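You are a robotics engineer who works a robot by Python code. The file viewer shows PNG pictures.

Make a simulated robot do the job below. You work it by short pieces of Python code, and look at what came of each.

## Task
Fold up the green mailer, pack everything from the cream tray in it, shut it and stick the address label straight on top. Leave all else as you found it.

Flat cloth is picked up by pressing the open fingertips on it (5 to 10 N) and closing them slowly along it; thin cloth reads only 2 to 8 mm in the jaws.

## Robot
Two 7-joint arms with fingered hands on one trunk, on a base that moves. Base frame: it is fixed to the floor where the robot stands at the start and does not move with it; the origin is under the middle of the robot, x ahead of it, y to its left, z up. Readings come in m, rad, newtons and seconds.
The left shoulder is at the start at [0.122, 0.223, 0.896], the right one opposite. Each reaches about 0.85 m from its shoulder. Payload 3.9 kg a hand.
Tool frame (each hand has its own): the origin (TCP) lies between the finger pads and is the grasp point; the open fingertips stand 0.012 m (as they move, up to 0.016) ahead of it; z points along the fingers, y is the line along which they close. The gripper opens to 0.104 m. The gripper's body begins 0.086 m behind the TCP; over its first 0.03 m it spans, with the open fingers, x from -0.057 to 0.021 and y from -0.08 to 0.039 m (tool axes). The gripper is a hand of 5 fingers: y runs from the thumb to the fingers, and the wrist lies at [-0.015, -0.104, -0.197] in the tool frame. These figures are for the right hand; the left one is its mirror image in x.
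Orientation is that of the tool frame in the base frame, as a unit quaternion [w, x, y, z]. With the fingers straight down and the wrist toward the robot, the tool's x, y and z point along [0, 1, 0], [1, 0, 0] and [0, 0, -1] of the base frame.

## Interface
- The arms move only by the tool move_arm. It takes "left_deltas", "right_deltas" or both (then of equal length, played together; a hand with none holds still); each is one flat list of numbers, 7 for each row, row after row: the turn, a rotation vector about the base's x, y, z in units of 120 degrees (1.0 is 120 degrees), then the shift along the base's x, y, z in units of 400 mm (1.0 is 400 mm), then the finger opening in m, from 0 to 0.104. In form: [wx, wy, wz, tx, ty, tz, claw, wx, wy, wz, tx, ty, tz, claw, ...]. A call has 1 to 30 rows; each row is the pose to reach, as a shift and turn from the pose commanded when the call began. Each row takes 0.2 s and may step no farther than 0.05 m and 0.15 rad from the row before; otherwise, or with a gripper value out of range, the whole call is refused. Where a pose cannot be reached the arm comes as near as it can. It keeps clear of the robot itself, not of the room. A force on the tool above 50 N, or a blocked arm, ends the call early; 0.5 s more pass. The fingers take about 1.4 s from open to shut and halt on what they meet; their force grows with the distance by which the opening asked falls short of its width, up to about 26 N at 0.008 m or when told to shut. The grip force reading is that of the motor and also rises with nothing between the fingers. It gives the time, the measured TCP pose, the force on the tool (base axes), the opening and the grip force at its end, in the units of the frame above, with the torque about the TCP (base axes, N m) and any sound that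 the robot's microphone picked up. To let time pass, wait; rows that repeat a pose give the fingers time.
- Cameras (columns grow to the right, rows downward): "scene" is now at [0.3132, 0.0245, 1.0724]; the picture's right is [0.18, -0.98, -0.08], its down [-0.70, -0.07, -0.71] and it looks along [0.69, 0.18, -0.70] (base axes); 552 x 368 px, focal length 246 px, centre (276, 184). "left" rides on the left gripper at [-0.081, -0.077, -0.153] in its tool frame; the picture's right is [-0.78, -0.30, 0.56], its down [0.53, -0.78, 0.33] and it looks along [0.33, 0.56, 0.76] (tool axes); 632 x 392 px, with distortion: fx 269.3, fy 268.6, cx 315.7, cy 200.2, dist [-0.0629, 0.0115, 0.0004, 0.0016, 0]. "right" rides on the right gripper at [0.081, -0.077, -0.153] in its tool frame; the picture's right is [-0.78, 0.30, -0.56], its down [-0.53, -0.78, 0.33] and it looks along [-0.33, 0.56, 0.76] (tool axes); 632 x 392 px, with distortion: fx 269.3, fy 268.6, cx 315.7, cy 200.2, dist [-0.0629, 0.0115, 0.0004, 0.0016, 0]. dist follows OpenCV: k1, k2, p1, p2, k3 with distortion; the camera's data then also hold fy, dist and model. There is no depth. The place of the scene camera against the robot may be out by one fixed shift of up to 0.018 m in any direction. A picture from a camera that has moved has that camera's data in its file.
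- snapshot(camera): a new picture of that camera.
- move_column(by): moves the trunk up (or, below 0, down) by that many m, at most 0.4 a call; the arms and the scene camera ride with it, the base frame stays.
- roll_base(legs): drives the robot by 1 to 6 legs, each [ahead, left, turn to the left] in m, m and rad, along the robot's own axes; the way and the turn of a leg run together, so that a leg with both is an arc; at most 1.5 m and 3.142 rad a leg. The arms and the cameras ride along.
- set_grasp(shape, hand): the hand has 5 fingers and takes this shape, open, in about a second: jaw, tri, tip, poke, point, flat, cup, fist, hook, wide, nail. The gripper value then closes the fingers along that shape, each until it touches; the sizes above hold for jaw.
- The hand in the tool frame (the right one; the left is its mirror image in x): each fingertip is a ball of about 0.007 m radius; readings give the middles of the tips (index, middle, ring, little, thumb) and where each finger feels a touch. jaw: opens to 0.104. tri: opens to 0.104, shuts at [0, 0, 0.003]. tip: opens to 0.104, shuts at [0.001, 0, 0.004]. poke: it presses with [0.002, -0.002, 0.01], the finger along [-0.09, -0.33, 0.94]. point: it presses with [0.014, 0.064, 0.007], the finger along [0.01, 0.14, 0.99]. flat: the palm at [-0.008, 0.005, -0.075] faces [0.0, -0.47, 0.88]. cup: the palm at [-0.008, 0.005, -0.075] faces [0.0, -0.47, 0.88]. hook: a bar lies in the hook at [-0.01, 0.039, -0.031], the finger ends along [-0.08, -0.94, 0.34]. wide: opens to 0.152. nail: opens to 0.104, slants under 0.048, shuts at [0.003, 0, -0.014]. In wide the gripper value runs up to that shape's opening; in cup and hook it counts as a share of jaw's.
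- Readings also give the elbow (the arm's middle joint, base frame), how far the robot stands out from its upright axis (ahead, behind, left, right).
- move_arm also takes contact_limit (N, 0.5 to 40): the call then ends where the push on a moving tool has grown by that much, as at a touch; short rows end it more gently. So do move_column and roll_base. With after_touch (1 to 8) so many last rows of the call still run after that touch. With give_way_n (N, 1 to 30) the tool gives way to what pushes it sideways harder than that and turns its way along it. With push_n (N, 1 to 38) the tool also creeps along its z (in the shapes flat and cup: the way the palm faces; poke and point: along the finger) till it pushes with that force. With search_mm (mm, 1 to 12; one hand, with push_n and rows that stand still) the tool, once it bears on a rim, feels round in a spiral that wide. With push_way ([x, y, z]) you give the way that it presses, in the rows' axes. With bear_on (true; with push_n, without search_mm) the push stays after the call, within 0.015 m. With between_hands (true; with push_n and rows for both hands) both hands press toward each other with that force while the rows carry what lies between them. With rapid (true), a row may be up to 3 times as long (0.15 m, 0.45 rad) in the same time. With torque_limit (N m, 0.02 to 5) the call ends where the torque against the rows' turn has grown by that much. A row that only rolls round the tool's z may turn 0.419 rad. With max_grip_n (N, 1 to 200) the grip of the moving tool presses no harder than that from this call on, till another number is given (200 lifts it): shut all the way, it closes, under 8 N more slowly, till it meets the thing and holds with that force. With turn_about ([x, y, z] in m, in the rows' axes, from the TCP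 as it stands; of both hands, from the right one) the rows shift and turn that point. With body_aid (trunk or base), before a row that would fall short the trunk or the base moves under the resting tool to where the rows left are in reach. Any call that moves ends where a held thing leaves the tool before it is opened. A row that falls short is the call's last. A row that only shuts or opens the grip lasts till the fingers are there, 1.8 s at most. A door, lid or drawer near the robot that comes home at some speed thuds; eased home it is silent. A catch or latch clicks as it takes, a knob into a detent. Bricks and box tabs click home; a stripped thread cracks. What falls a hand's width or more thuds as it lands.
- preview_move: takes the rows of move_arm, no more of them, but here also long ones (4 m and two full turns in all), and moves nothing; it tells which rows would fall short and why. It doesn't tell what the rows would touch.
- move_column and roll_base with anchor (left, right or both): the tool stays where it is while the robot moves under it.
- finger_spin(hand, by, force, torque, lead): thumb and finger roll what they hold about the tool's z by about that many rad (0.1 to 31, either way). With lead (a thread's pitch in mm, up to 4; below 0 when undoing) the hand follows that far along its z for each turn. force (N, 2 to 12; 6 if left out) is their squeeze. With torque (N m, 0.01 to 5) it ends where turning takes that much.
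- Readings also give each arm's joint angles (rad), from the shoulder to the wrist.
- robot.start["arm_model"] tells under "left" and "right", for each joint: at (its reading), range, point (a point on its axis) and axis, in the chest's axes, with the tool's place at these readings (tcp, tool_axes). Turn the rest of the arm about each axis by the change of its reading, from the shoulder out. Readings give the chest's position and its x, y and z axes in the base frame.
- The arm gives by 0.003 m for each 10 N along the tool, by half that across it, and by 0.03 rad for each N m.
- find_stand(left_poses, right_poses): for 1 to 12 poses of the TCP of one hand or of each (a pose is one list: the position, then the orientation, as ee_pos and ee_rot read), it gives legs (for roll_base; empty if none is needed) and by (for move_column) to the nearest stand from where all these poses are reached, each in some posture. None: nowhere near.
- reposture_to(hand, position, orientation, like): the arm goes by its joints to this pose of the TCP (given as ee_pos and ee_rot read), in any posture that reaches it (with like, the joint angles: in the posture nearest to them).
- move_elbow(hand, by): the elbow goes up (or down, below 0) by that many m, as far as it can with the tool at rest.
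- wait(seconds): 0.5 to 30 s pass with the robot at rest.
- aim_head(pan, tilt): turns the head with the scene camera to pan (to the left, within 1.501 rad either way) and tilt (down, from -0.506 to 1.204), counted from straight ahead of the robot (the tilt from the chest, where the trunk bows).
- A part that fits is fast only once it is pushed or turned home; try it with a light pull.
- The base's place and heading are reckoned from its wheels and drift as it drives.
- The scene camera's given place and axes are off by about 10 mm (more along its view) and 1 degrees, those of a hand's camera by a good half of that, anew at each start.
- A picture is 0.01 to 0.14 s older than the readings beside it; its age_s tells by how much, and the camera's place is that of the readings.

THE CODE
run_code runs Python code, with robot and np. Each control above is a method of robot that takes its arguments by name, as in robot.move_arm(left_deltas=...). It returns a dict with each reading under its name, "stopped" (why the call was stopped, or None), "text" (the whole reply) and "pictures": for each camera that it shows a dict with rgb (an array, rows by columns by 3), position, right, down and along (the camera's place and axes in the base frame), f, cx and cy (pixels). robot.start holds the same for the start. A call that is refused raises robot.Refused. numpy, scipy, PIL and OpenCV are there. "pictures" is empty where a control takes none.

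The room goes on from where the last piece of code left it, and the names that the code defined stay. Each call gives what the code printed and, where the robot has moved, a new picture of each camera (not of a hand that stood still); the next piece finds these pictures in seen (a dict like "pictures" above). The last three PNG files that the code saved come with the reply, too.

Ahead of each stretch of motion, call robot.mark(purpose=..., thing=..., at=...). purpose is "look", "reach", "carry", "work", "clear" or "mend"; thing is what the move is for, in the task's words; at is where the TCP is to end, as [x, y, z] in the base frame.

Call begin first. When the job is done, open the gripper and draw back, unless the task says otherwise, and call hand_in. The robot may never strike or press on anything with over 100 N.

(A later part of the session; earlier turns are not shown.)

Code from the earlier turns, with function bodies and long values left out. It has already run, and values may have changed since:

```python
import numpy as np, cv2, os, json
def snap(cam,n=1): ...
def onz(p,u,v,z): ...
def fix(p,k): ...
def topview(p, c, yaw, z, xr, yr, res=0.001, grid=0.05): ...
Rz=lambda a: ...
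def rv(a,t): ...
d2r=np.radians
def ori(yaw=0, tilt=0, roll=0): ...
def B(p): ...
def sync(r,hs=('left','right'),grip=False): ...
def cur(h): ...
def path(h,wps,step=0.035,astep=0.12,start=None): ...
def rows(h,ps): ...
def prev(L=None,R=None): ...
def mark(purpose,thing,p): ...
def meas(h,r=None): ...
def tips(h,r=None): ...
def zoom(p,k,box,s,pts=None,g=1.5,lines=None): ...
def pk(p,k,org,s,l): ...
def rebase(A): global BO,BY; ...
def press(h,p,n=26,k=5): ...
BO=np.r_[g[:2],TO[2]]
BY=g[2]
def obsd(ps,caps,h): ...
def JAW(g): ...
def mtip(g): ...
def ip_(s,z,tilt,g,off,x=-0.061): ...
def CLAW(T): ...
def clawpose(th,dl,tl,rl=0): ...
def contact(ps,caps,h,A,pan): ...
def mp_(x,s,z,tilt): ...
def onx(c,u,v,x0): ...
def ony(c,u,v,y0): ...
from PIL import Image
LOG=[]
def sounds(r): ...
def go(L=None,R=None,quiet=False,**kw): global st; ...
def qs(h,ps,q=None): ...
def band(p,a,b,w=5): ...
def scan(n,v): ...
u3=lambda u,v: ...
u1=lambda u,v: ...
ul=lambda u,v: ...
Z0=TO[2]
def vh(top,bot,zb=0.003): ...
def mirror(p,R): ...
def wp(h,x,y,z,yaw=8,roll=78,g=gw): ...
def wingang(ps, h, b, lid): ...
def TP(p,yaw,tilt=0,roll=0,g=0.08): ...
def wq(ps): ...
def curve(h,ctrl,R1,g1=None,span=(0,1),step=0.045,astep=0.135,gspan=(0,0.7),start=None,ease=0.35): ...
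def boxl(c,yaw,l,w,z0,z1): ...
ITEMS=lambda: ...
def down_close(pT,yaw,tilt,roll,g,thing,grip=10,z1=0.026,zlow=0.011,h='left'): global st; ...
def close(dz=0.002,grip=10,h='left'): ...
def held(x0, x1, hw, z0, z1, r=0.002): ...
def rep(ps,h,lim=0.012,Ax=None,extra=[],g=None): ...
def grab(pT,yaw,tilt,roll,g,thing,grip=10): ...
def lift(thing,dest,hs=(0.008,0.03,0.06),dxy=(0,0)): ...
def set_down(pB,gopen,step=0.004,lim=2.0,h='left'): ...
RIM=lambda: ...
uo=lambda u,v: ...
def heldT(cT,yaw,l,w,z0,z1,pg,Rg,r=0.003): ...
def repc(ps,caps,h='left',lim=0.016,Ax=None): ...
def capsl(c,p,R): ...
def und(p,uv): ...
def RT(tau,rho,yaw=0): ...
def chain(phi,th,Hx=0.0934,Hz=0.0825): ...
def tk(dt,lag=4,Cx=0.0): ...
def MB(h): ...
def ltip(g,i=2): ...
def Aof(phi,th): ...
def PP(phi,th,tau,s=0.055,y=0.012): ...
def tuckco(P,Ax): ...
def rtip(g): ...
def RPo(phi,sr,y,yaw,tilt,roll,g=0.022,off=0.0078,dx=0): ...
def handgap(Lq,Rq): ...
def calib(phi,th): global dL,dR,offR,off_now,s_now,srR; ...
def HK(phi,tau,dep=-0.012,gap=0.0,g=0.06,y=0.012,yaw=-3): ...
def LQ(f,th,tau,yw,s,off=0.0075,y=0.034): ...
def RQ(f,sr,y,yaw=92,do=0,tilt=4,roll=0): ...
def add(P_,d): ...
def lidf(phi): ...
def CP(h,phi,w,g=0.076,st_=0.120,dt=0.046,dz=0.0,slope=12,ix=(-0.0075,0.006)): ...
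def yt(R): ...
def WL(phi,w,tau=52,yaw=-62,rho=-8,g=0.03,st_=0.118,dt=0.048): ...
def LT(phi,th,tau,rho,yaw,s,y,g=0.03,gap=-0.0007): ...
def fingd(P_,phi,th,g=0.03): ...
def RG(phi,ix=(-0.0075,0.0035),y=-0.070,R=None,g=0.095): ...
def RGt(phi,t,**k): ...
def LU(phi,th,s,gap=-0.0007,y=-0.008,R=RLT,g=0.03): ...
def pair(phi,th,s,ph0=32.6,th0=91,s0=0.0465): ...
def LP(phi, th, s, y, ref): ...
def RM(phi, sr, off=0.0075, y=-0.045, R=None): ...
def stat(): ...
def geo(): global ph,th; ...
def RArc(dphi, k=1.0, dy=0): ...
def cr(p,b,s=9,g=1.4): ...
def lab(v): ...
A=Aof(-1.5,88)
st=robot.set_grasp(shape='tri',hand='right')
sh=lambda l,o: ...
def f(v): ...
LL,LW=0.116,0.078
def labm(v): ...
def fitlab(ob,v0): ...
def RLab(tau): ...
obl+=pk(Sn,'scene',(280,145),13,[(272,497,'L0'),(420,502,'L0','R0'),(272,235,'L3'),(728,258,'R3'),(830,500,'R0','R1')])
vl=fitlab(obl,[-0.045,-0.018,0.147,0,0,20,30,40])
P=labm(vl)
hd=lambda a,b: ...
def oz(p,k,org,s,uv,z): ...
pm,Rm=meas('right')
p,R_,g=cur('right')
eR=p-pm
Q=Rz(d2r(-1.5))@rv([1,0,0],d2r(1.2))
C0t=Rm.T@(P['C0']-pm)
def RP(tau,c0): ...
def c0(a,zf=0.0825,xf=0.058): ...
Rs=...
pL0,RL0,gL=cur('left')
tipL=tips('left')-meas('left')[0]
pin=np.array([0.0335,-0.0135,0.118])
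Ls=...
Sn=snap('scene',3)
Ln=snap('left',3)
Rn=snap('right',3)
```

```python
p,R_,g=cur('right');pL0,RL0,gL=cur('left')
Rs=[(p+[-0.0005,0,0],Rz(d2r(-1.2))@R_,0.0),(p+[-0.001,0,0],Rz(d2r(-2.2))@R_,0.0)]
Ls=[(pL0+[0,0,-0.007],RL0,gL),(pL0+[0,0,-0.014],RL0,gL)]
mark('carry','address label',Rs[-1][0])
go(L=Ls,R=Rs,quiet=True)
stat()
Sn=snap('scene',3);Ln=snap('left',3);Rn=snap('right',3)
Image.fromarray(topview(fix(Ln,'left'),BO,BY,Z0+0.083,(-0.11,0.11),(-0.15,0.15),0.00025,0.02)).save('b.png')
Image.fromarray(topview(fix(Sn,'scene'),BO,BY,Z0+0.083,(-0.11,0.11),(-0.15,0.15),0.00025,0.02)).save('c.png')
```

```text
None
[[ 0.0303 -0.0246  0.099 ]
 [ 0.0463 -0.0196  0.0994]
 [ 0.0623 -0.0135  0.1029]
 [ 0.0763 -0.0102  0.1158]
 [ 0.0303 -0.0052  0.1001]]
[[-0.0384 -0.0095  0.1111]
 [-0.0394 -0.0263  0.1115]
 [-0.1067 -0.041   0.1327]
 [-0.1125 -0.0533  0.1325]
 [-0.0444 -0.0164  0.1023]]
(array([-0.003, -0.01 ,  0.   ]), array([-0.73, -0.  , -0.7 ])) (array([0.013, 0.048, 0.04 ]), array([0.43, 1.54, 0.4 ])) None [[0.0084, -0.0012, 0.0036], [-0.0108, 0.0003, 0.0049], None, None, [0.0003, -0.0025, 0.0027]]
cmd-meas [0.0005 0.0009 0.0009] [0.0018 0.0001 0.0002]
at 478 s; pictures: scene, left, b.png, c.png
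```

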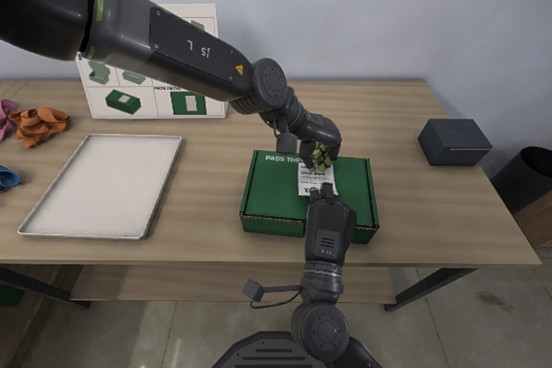

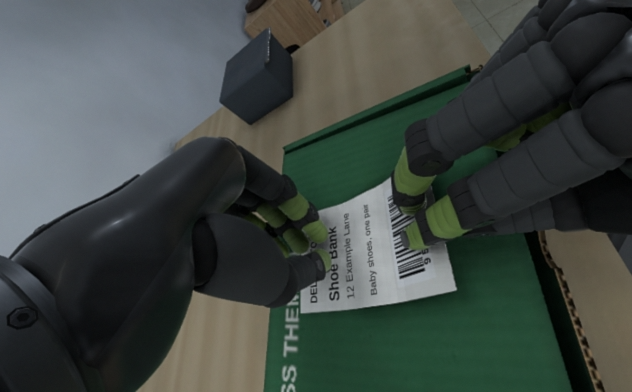

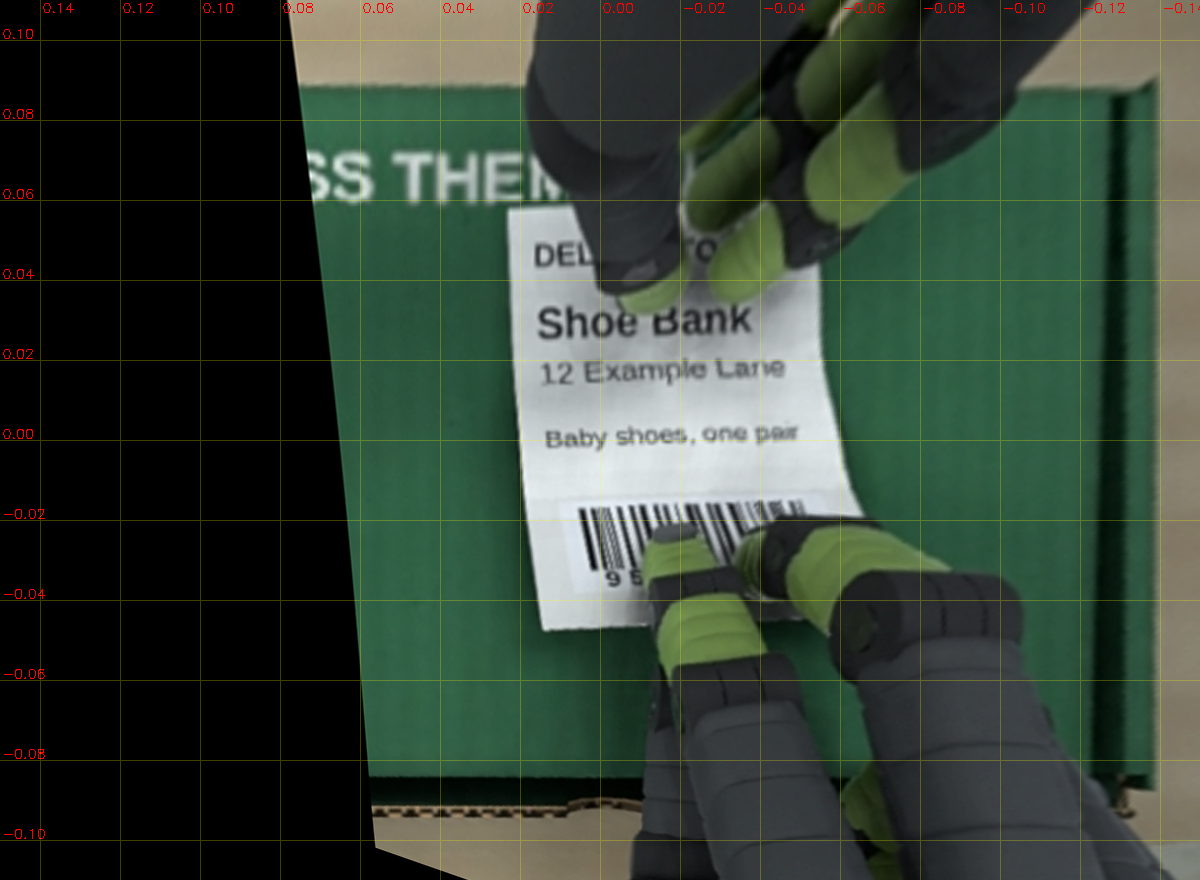

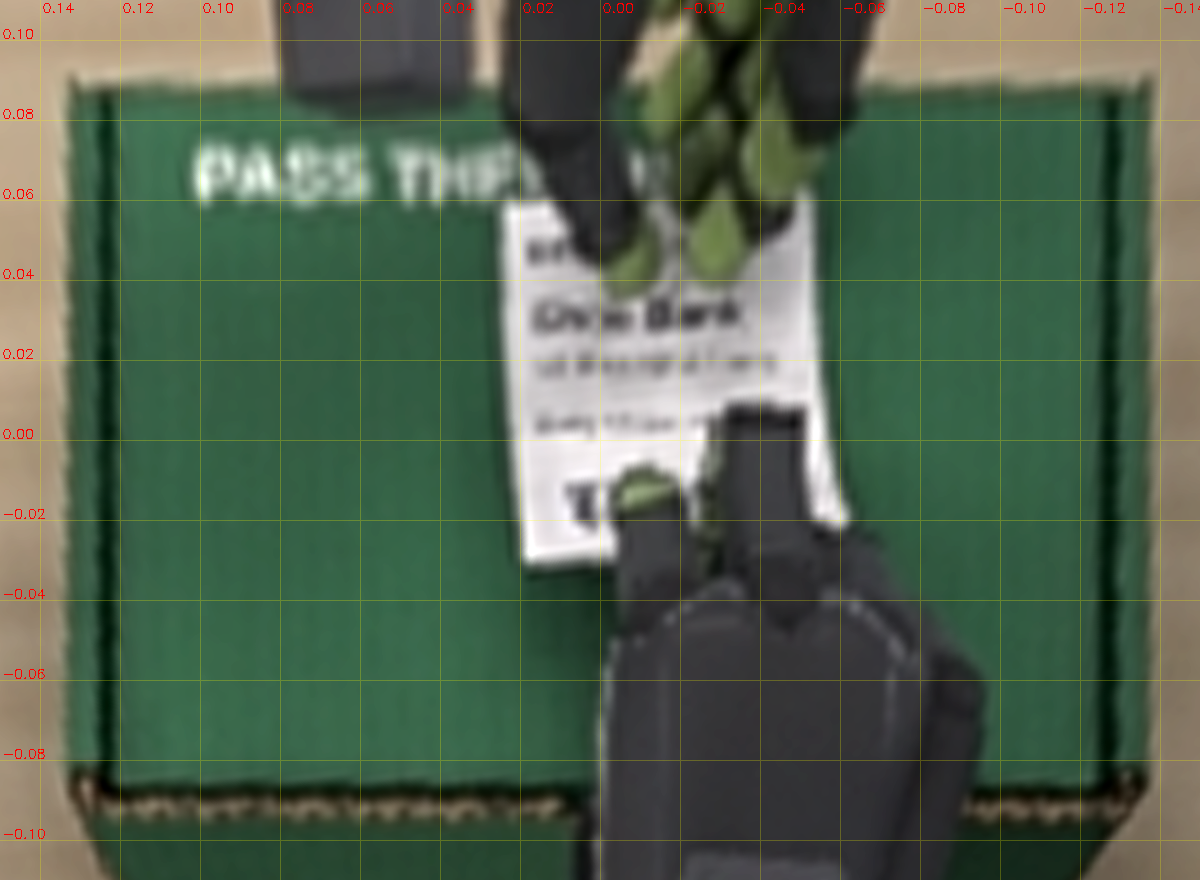

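```python
pL0,RL0,gL=cur('left')
mark('work','address label',pL0+[0,0,-0.012])
go(L=path('left',[(pL0+[0,0,-0.020],None,None,0.005)]),contact_limit=7,quiet=True)
stat()
p,R_,g=cur('right')
Rs=[(p+[0,0,0.002],R_,0.008),(p+[-0.003,0,0.004],R_,0.014),(p+[-0.012,0,0.005],R_,0.014),(p+[-0.026,0,0.007],R_,0.014),(p+[-0.042,-0.002,0.011],R_,0.014),(p+[-0.056,-0.008,0.018],R_,0.014)]
rep(Rs,'right',0.012)
mark('clear','address label',Rs[-1][0])
go(R=Rs,quiet=True)
stat()
Sn=snap('scene',3);Ln=snap('left',3);Rn=snap('right',3)
zoom(Rn,'right',(135,145,365,355),5,None,1.6).save('a.png')
Image.fromarray(topview(fix(Ln,'left'),BO,BY,Z0+0.083,(-0.11,0.11),(-0.15,0.15),0.00025,0.02)).save('b.png')
```

```text
stopped in row 4 (left hand): the force on the tool changed by as much as was asked; the commanded pose now lies on the row's line, as far along as the tool got
[[ 0.031  -0.0252  0.0918]
 [ 0.047  -0.0202  0.0922]
 [ 0.0631 -0.0141  0.0957]
 [ 0.0771 -0.0108  0.1085]
 [ 0.031  -0.0058  0.093 ]]
[[-0.0386 -0.0097  0.1111]
 [-0.0396 -0.0266  0.1116]
 [-0.1068 -0.0415  0.1329]
 [-0.1125 -0.0538  0.1327]
 [-0.0446 -0.0167  0.1024]]
(array([0.003, 0.01 , 0.03 ]), array([ 0.7 , -0.09,  1.8 ])) (array([ 0.014, -0.025, -0.04 ]), array([0.91, 0.27, 0.1 ])) [None, None, None, None, [-0.003, -0.0143, 0.0127]] [[0.009, -0.0019, 0.0039], [-0.0107, -0.0013, 0.0036], None, None, [0.0001, -0.0013, 0.003]]
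cmd-meas [0. 0. 0.] [0.002  0.0003 0.0001]
6 rows; near {'f': (6.3, 13.4, 0), 'lid': (9.7, 13.9, 0), 't': (10.5, 13.9, 1)}
None
[[ 0.0306 -0.0253  0.0921]
 [ 0.0466 -0.0203  0.0925]
 [ 0.0626 -0.0142  0.096 ]
 [ 0.0767 -0.0109  0.1089]
 [ 0.0306 -0.0059  0.0932]]
[[-0.0912 -0.0166  0.141 ]
 [-0.0921 -0.0349  0.1394]
 [-0.1555 -0.0488  0.1452]
 [-0.1623 -0.0595  0.1452]
 [-0.104  -0.0235  0.1124]]
(array([0.011, 0.039, 0.01 ]), array([-0.93, -0.36,  1.3 ])) (array([ 0.007, -0.012,  0.02 ]), array([-0.08,  0.44,  0.1 ])) [None, None, None, None, [-0.0028, -0.0131, 0.012]] [None, None, None, None, [0.0002, -0.0083, 0.0035]]
cmd-meas [ 0.0004  0.0001 -0.0003] [ 0.0023 -0.0006 -0.0013]
at 482 s; pictures: scene, right, left, a.png, b.png
```

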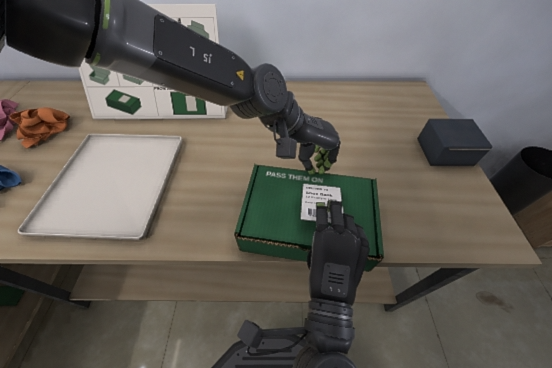

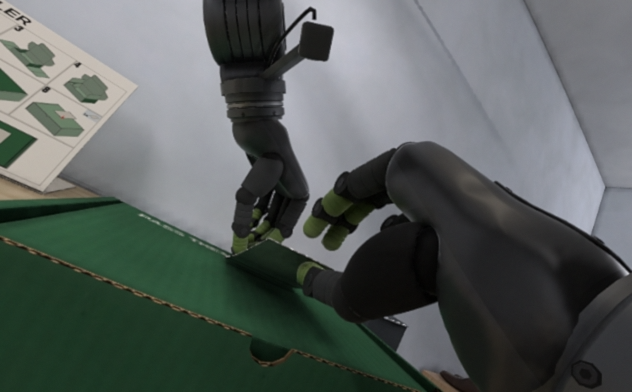

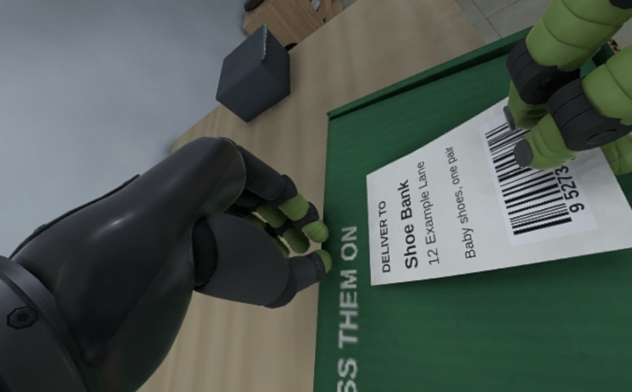

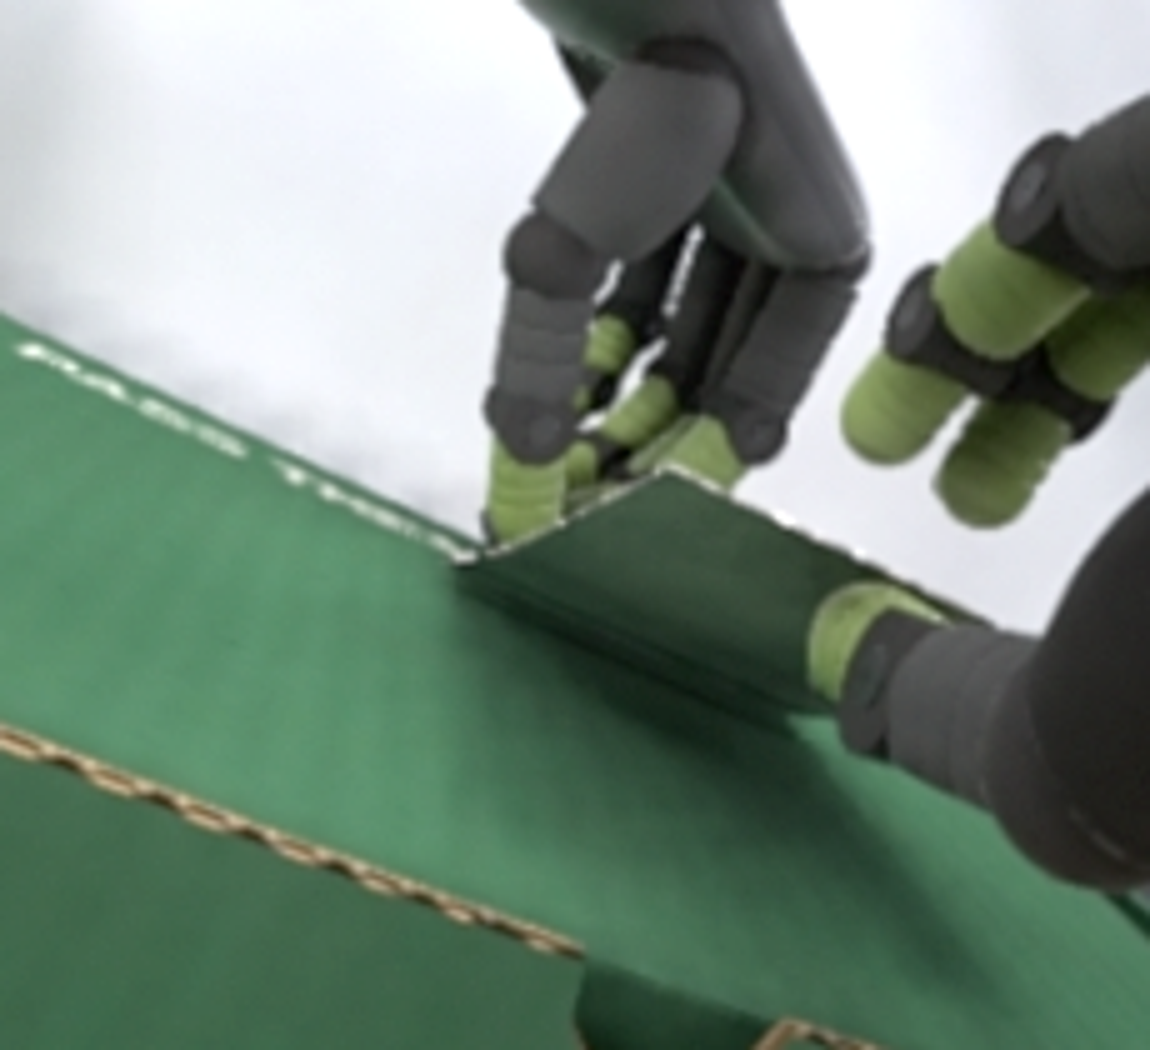

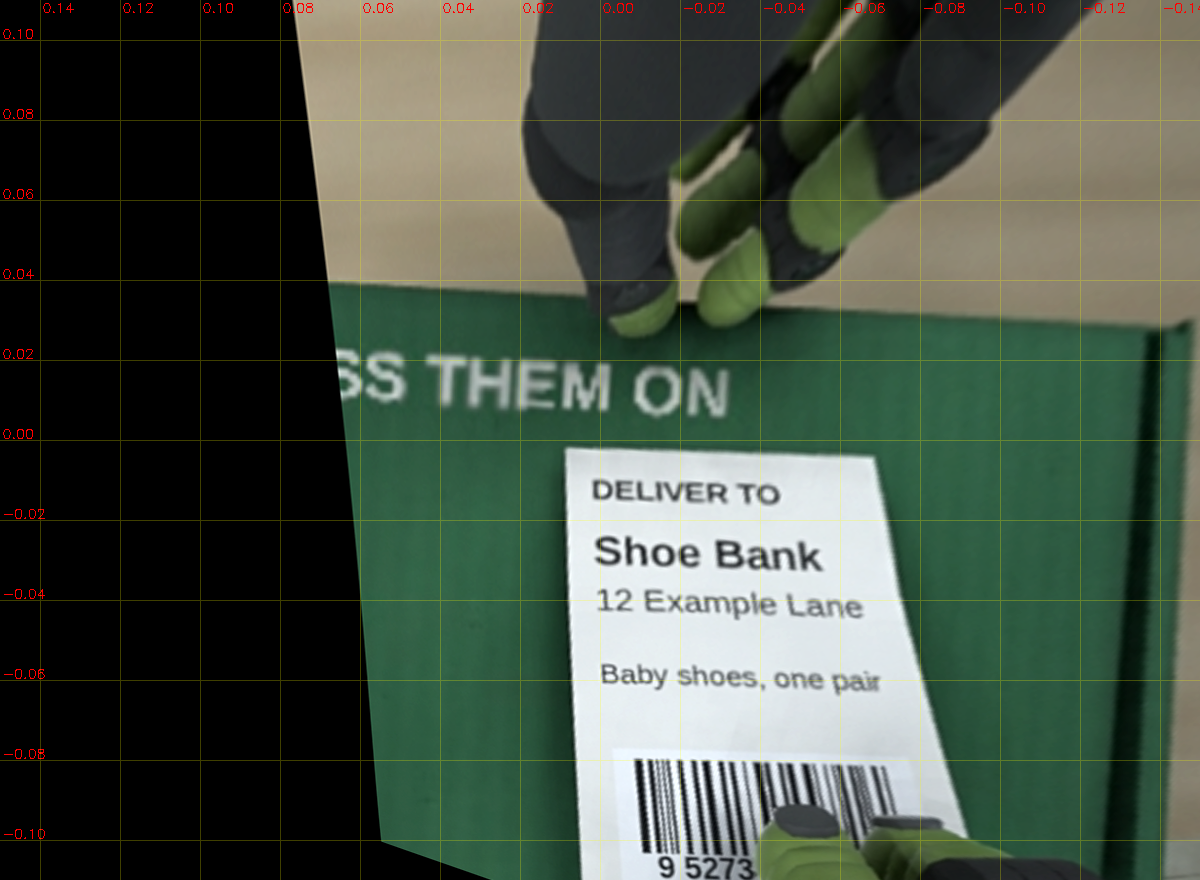

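```python
Image.fromarray(topview(fix(Sn,'scene'),BO,BY,Z0+0.083,(-0.19,0.07),(-0.17,0.15),0.00025,0.02)).save('a.png')
zoom(Ln,'left',(300,0,632,392),3,list(tips('right')),1.3).save('b.png')
print(LOG[-2][:600]);print(LOG[-1][:300])
```

```text
time: 479.1
left_ee_pos: [0.5491, 0.1858, 0.8781]
left_ee_rot: [0.026, 0.951, 0.308, 0.008]
left_contact_force: [0.7, 0.1, 1.8]
left_moment: [0.0, 0.01, 0.03]
left_grip_width: 0.0044
left_grasp_force: 0.1
left_shape: wide
left_fingertips: [[-0.0061, 0.0084, 0.0046], [0.0106, 0.0093, 0.0042], [0.0278, 0.0093, 0.0007], [0.0421, 0.0118, -0.012], [0.0006, -0.0097, 0.0024]]
left_touch: [-, -, -, -, [-0.003, -0.0143, 0.0127]]
left_joint angles: [2.046, 0.03, -2.391, 1.456, -0.213, 0.302, 2.196]
left_elbow: [0.287, 0.4226, 1.2492]
right_ee_pos: [0.4745, 0.1622, 0.8919]
right_ee_rot: [0.313, 0.535, 0.
time: 481.5
left_ee_pos: [0.5487, 0.1856, 0.8784]
left_ee_rot: [0.027, 0.951, 0.308, 0.009]
left_contact_force: [-0.8, -0.6, 1.3]
left_moment: [0.0, 0.04, 0.01]
left_grip_width: 0.006
left_grasp_force: 0.0
left_shape: wide
left_fingertips: [[-0.0061, 0.0084, 0.0046], [0.0106, 0.0093, 0.0042], [0.027
at 482 s; pictures: a.png, b.png
```

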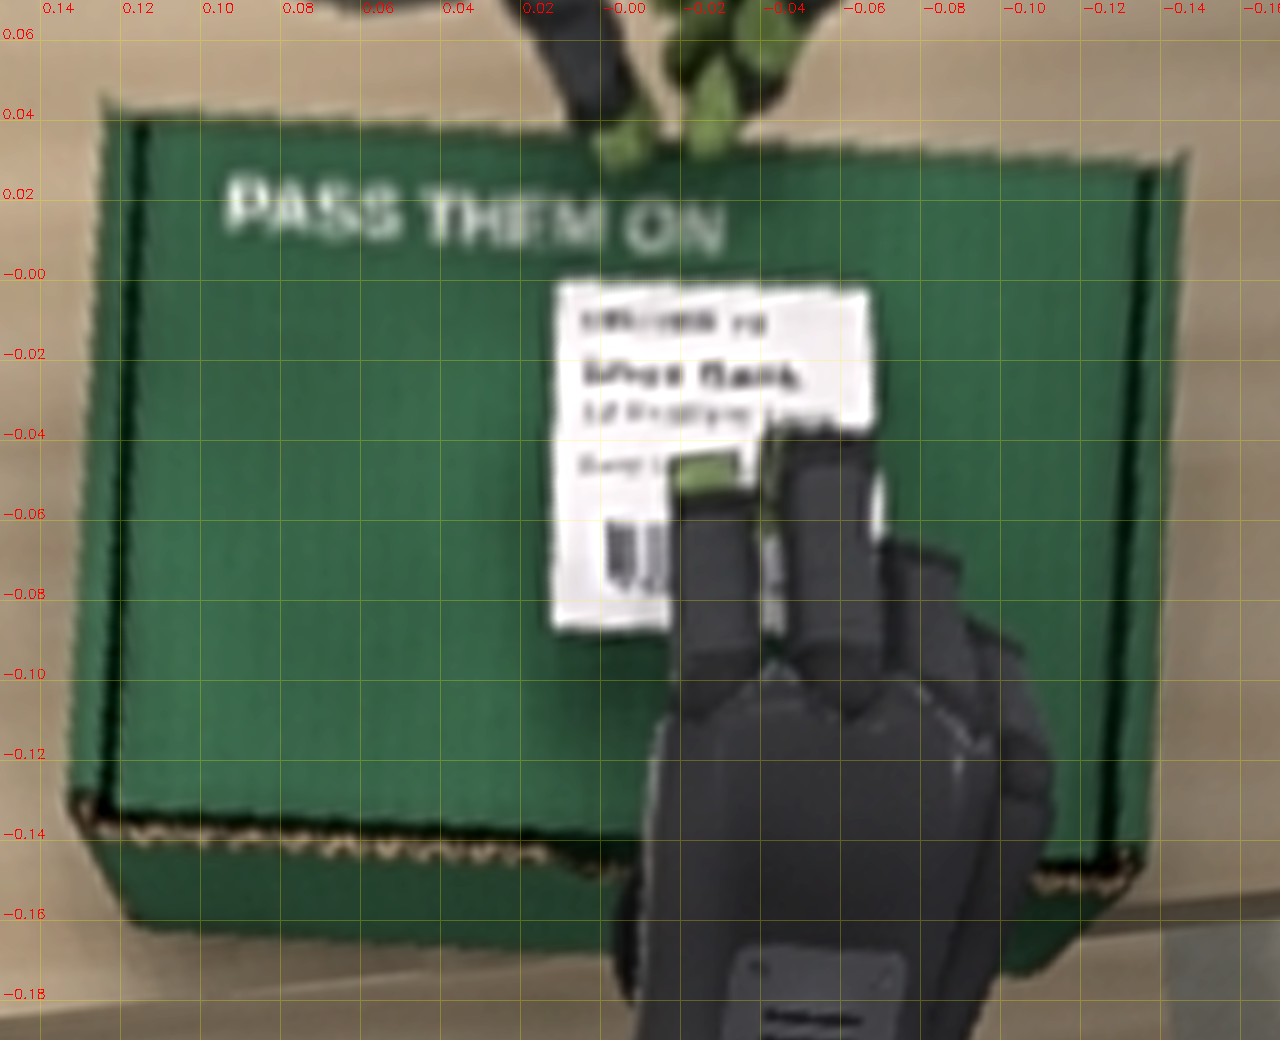

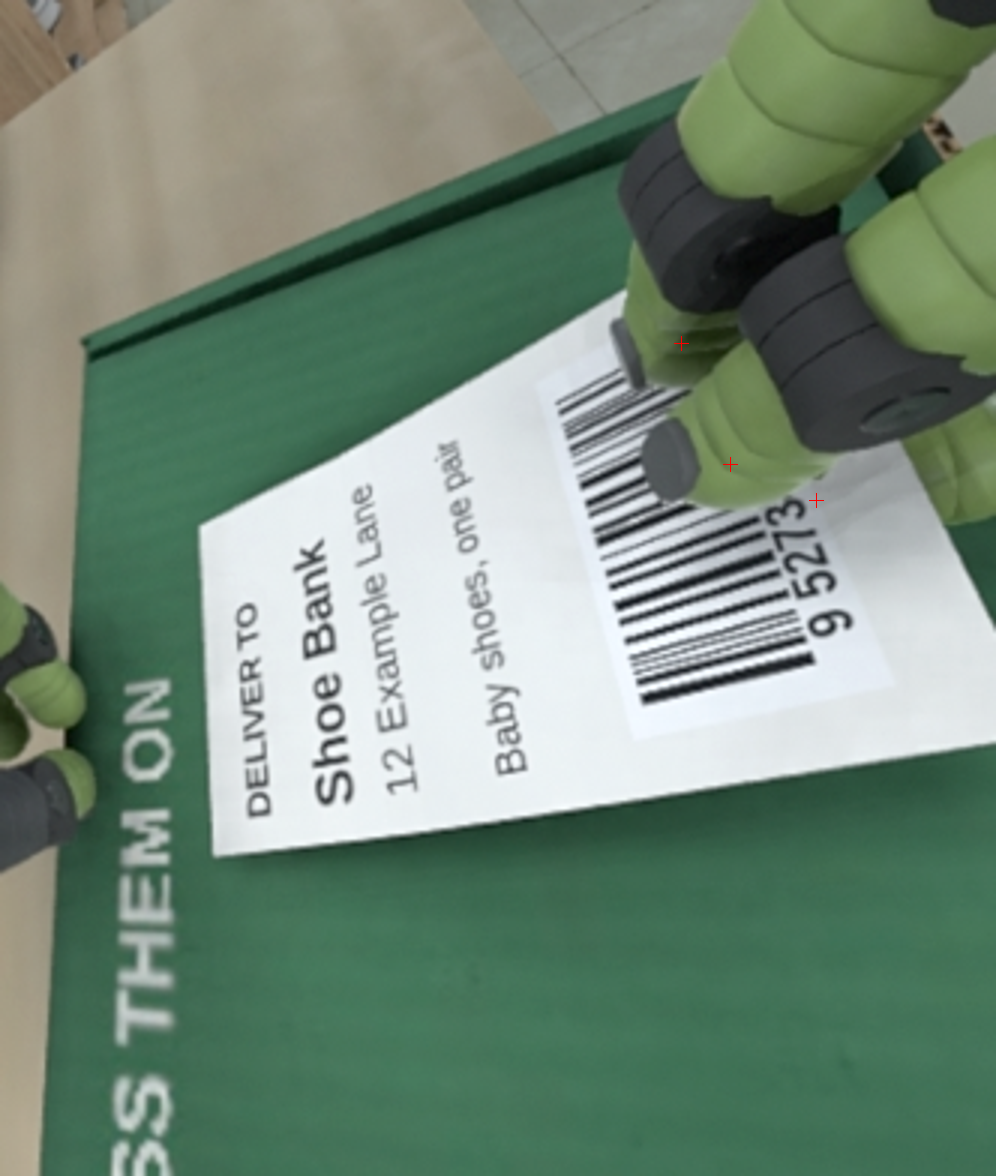

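```python
A=rebase({**A,'x':-0.052,'y':-0.007,'yaw':-3.07})
sync(st,['left'])
pL0,RL0,gL=cur('left');print(pL0,tips('left'),tips('right'))
tg=np.array([0.033,-0.014,0.106])
Ls=curve('left',[pL0+[-0.005,0,0.016],tg+[0.008,0,0.012],tg],RL0,gL,step=0.022,ease=0.6)
print([q[0].round(3).tolist() for q in Ls],handgap((tg-[0,0,0.012],RL0,gL),cur('right')))
mark('mend','address label',tg-[0,0,0.012])
go(L=Ls,quiet=True)
press('left',tg-[0,0,0.008],n=12,k=5)
stat()
Sn=snap('scene',3);Ln=snap('left',3);Rn=snap('right',3)
zoom(Rn,'right',(135,145,365,355),5,None,1.6).save('a.png')
Image.fromarray(topview(fix(Ln,'left'),BO,BY,Z0+0.083,(-0.11,0.11),(-0.15,0.15),0.00025,0.02)).save('b.png')
```

```text
box in table frame [-0.1362 -0.0195  0.    ] -8.78
[ 0.0856 -0.0035  0.0962] [[ 0.0835 -0.0138  0.0921]
 [ 0.0991 -0.008   0.0925]
 [ 0.1149 -0.001   0.096 ]
 [ 0.1287  0.003   0.1089]
 [ 0.0824  0.0055  0.0932]] [[-0.0387 -0.0117  0.141 ]
 [-0.0385 -0.03    0.1394]
 [-0.1011 -0.0473  0.1452]
 [-0.1073 -0.0584  0.1452]
 [-0.0511 -0.0192  0.1124]]
[[0.079, -0.004, 0.107], [0.062, -0.008, 0.115], [0.043, -0.013, 0.114], [0.033, -0.014, 0.106]] (0.04, np.float64(14.9), np.float64(2.9))
left pressing [ 0.0301 -0.0241  0.0912] [-0.9, 0.3, 9.1]
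None
[[ 0.0301 -0.0241  0.0912]
 [ 0.0455 -0.0161  0.0911]
 [ 0.0618 -0.0125  0.0927]
 [ 0.0756 -0.0084  0.1056]
 [ 0.0309 -0.0116  0.092 ]]
[[-0.039  -0.0096  0.1395]
 [-0.0389 -0.0279  0.1379]
 [-0.1015 -0.0451  0.1437]
 [-0.1076 -0.0562  0.1437]
 [-0.0514 -0.0171  0.1109]]
(array([-0.104,  0.085, -0.02 ]), array([-0.81,  0.49,  9.1 ])) (array([0.002, 0.01 , 0.   ]), array([ 0.27,  0.76, -0.5 ])) [[-0.0071, 0.0043, 0.0072], [0.0073, 0.0028, 0.0095], None, None, None] [None, None, None, None, [0.0014, -0.0094, 0.0048]]
cmd-meas [0. 0. 0.] [ 0.0026 -0.0027  0.0002]
at 486 s; pictures: scene, left, a.png, b.png
```

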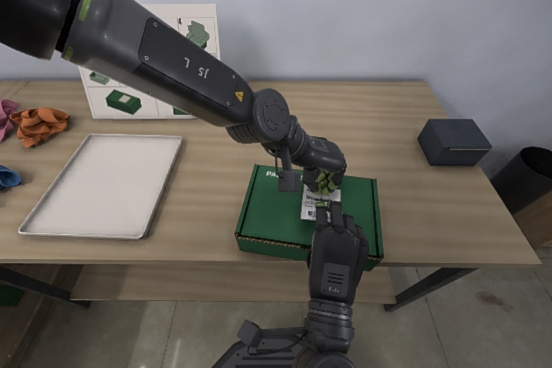

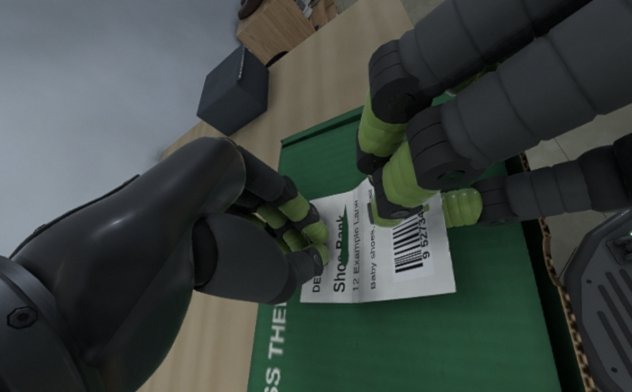

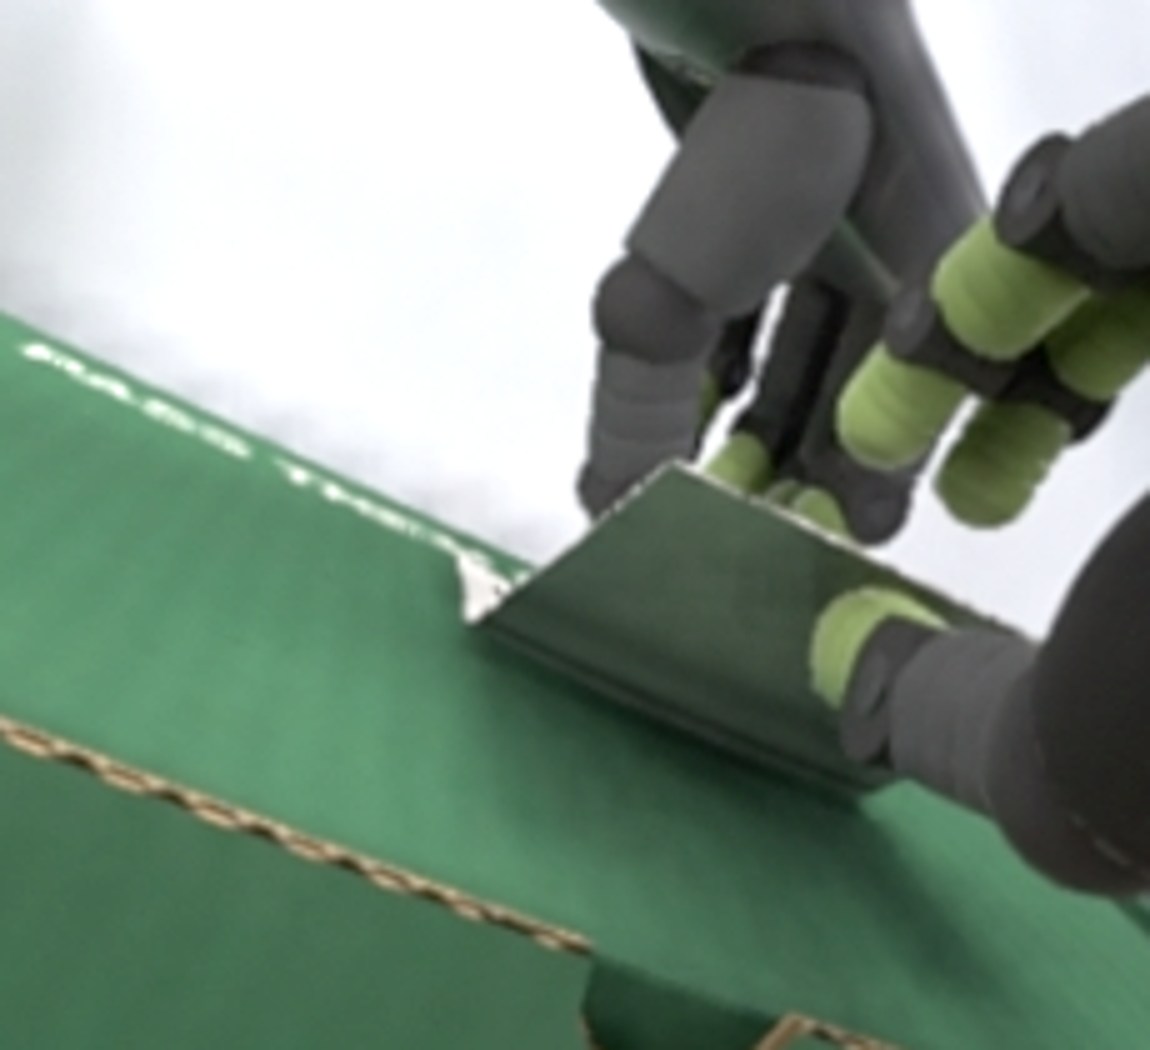

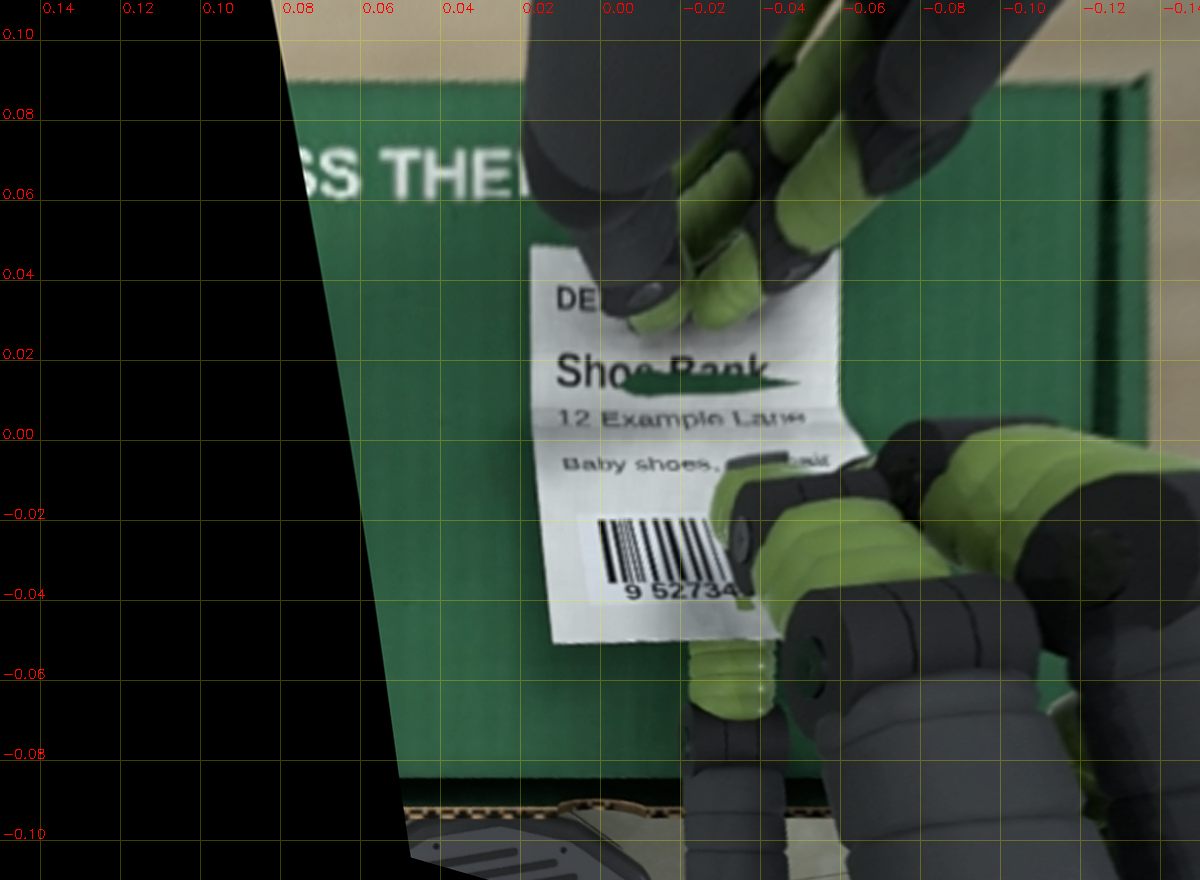

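```python
p,R_,g=cur('right')
Rs=path('right',[(p+[-0.012,0,-0.003],None,None,0.004),(p+[-0.028,0,-0.003],None,None,0.008)])
rep(Rs,'right',0.02)
mark('clear','address label',Rs[-1][0])
go(R=Rs,contact_limit=7,quiet=True)
stat()
Sn=snap('scene',3);Ln=snap('left',3);Rn=snap('right',3)
zoom(Rn,'right',(135,145,365,355),5,None,1.6).save('a.png')
Image.fromarray(topview(fix(Ln,'left'),BO,BY,Z0+0.083,(-0.11,0.11),(-0.15,0.15),0.00025,0.02)).save('b.png')
```

```text
6 rows; near {'f': (16.5, 13.9, 3)}
None
[[ 0.0305 -0.0281  0.0915]
 [ 0.0456 -0.0218  0.0917]
 [ 0.0614 -0.0151  0.0947]
 [ 0.0752 -0.011   0.1076]
 [ 0.0278 -0.0075  0.0918]]
[[-0.0637 -0.0104  0.1375]
 [-0.0636 -0.0288  0.1358]
 [-0.1262 -0.0459  0.1414]
 [-0.1324 -0.057   0.1414]
 [-0.0763 -0.0183  0.1108]]
(array([0.027, 0.076, 0.05 ]), array([ 0.22, -3.63, 11.2 ])) (array([ 0.003, -0.031, -0.03 ]), array([-0.34, -1.05, -0.4 ])) [None, None, None, None, [-0.0041, -0.0143, 0.0123]] None
cmd-meas [ 0.0004  0.0026 -0.002 ] [-0.0007 -0.0018 -0.0007]
at 489 s; pictures: scene, right, a.png, b.png
```

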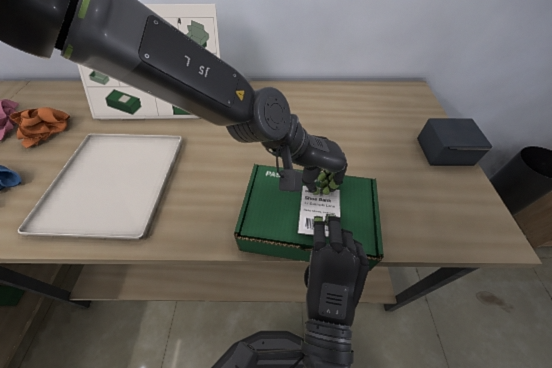

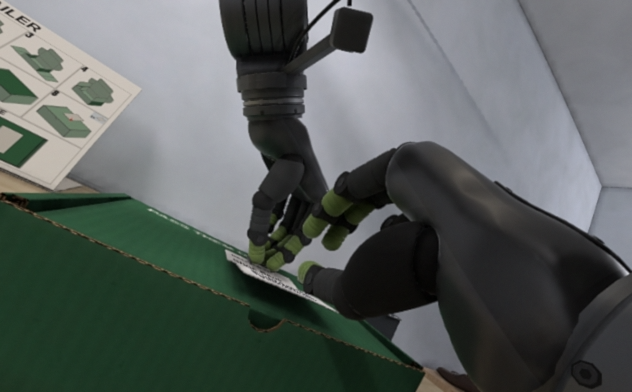

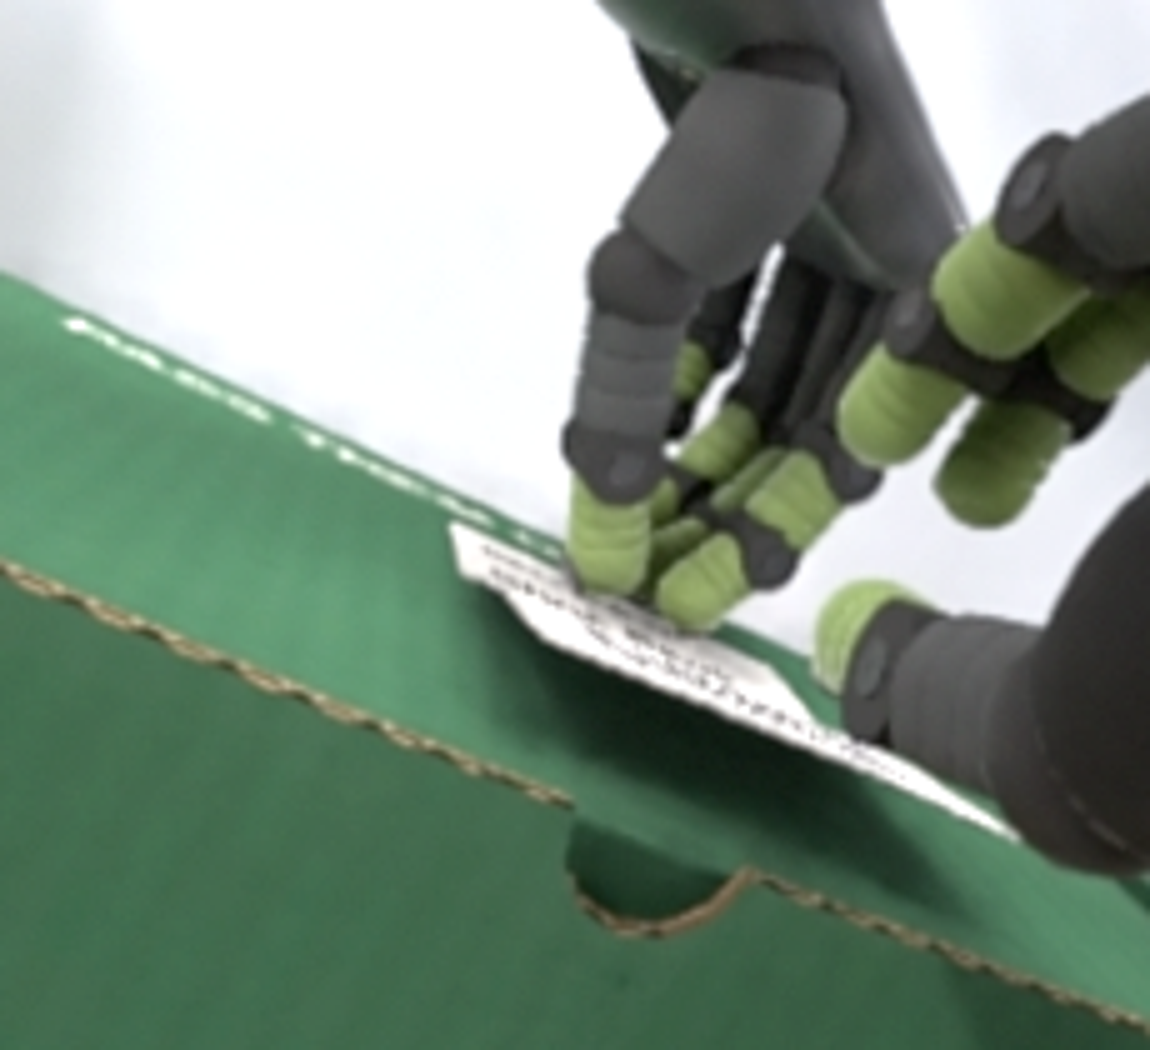

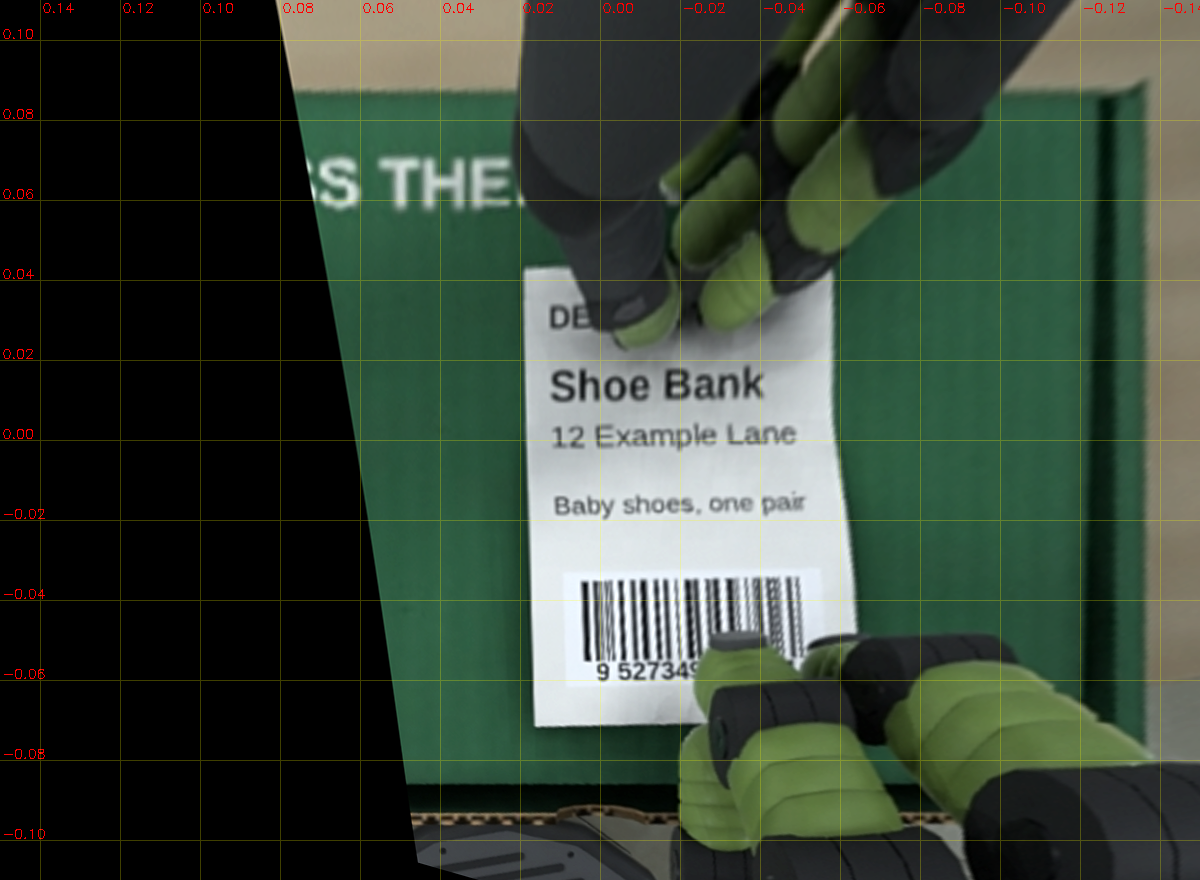

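```python
p,R_,g=cur('right')
RPu=ori(15,62,0)
wait_=np.array([-0.118,-0.016,0.055])
Rs=curve('right',[p+[-0.05,0,0.0],wait_+[-0.012,0,0.03],wait_],RPu,0.004,step=0.025,span=(0.1,1))
push=path('right',[(wait_+[0.07,0,0],None,None,0.015)],start=Rs[-1])
rep(Rs,'right',0.02)
print([obsd(q,JAW(0.004),'right') for q in push[-1:]])
r=prev(R=Rs+push)
pl=meas('left')[0]
for x in (-0.010,-0.052): print([handgap((np.array([x,-0.016,0.095]),cur('left')[1],0.004),q)[0] for q in Rs])
```

```text
5 rows; near {'f': (7.7, 8.9, 4), 't': (16.3, 8.9, 4)}
[{}]
preview 10 right hand would fall short: row 3, 4 (row 3: the arm would meet the robot's body; short by 0.024 m and 0.052 rad; another posture of the arm reaches the last pose; with body_aid the robot looks for a place from which the rows are in reach)
right fingertips at the last pose, as now bent (base frame): [[0.425, 0.158, 0.849], [0.433, 0.142, 0.849], [0.385, 0.099, 0.858], [0.385, 0.087, 0.86], [0.416, 0.144, 0.824]]
[0.043, 0.065, 0.083, 0.087, 0.085]
[0.014, 0.03, 0.044, 0.047, 0.047]
at 489 s; pictures: scene
```

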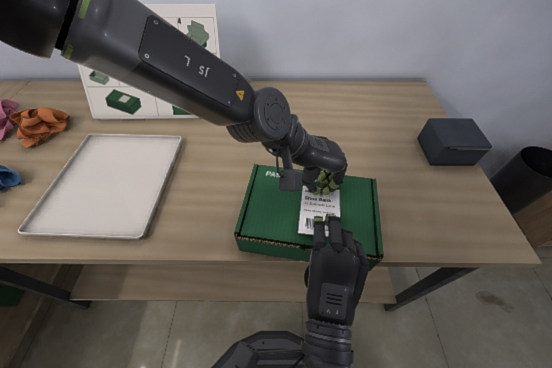

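```python
for yw,tl in ((28,55),(35,50),(35,58)):
    RPu=ori(yw,tl,0);wait_=np.array([-0.119,-0.012,0.056])
    Rs=curve('right',[p+[-0.045,-0.003,0.004],wait_+[-0.012,0,0.03],wait_],RPu,0.004,step=0.025,span=(0.0,0.85))
    push=path('right',[(wait_+[0.07,0,0],None,None,0.015)],start=Rs[-1])
    print(yw,tl);rep(Rs,'right',0.02);r=robot.preview_move(right_deltas=rows('right',Rs+push));print(r['text'].split('\n')[0])
    print([handgap((np.array([-0.052,-0.016,0.095]),cur('left')[1],0.004),q)[0] for q in Rs])
```

```text
28 55
6 rows; near {'f': (2.4, 8.9, 5), 'lid': (13.2, 11.9, 5), 't': (11.0, 8.9, 5)}
every row is in reach
[0.012, 0.024, 0.038, 0.045, 0.04, 0.041]
35 50
6 rows; near {'f': (-3.0, 11.9, 5), 'lid': (7.6, 11.9, 5), 't': (6.1, 11.9, 5)}
every row is in reach
[0.012, 0.024, 0.038, 0.042, 0.037, 0.037]
35 58
6 rows; near {'f': (-1.1, 11.9, 5), 'lid': (9.5, 11.9, 5), 't': (8.0, 11.9, 5)}
every row is in reach
[0.012, 0.024, 0.039, 0.043, 0.038, 0.039]
at 489 s; pictures: scene
```

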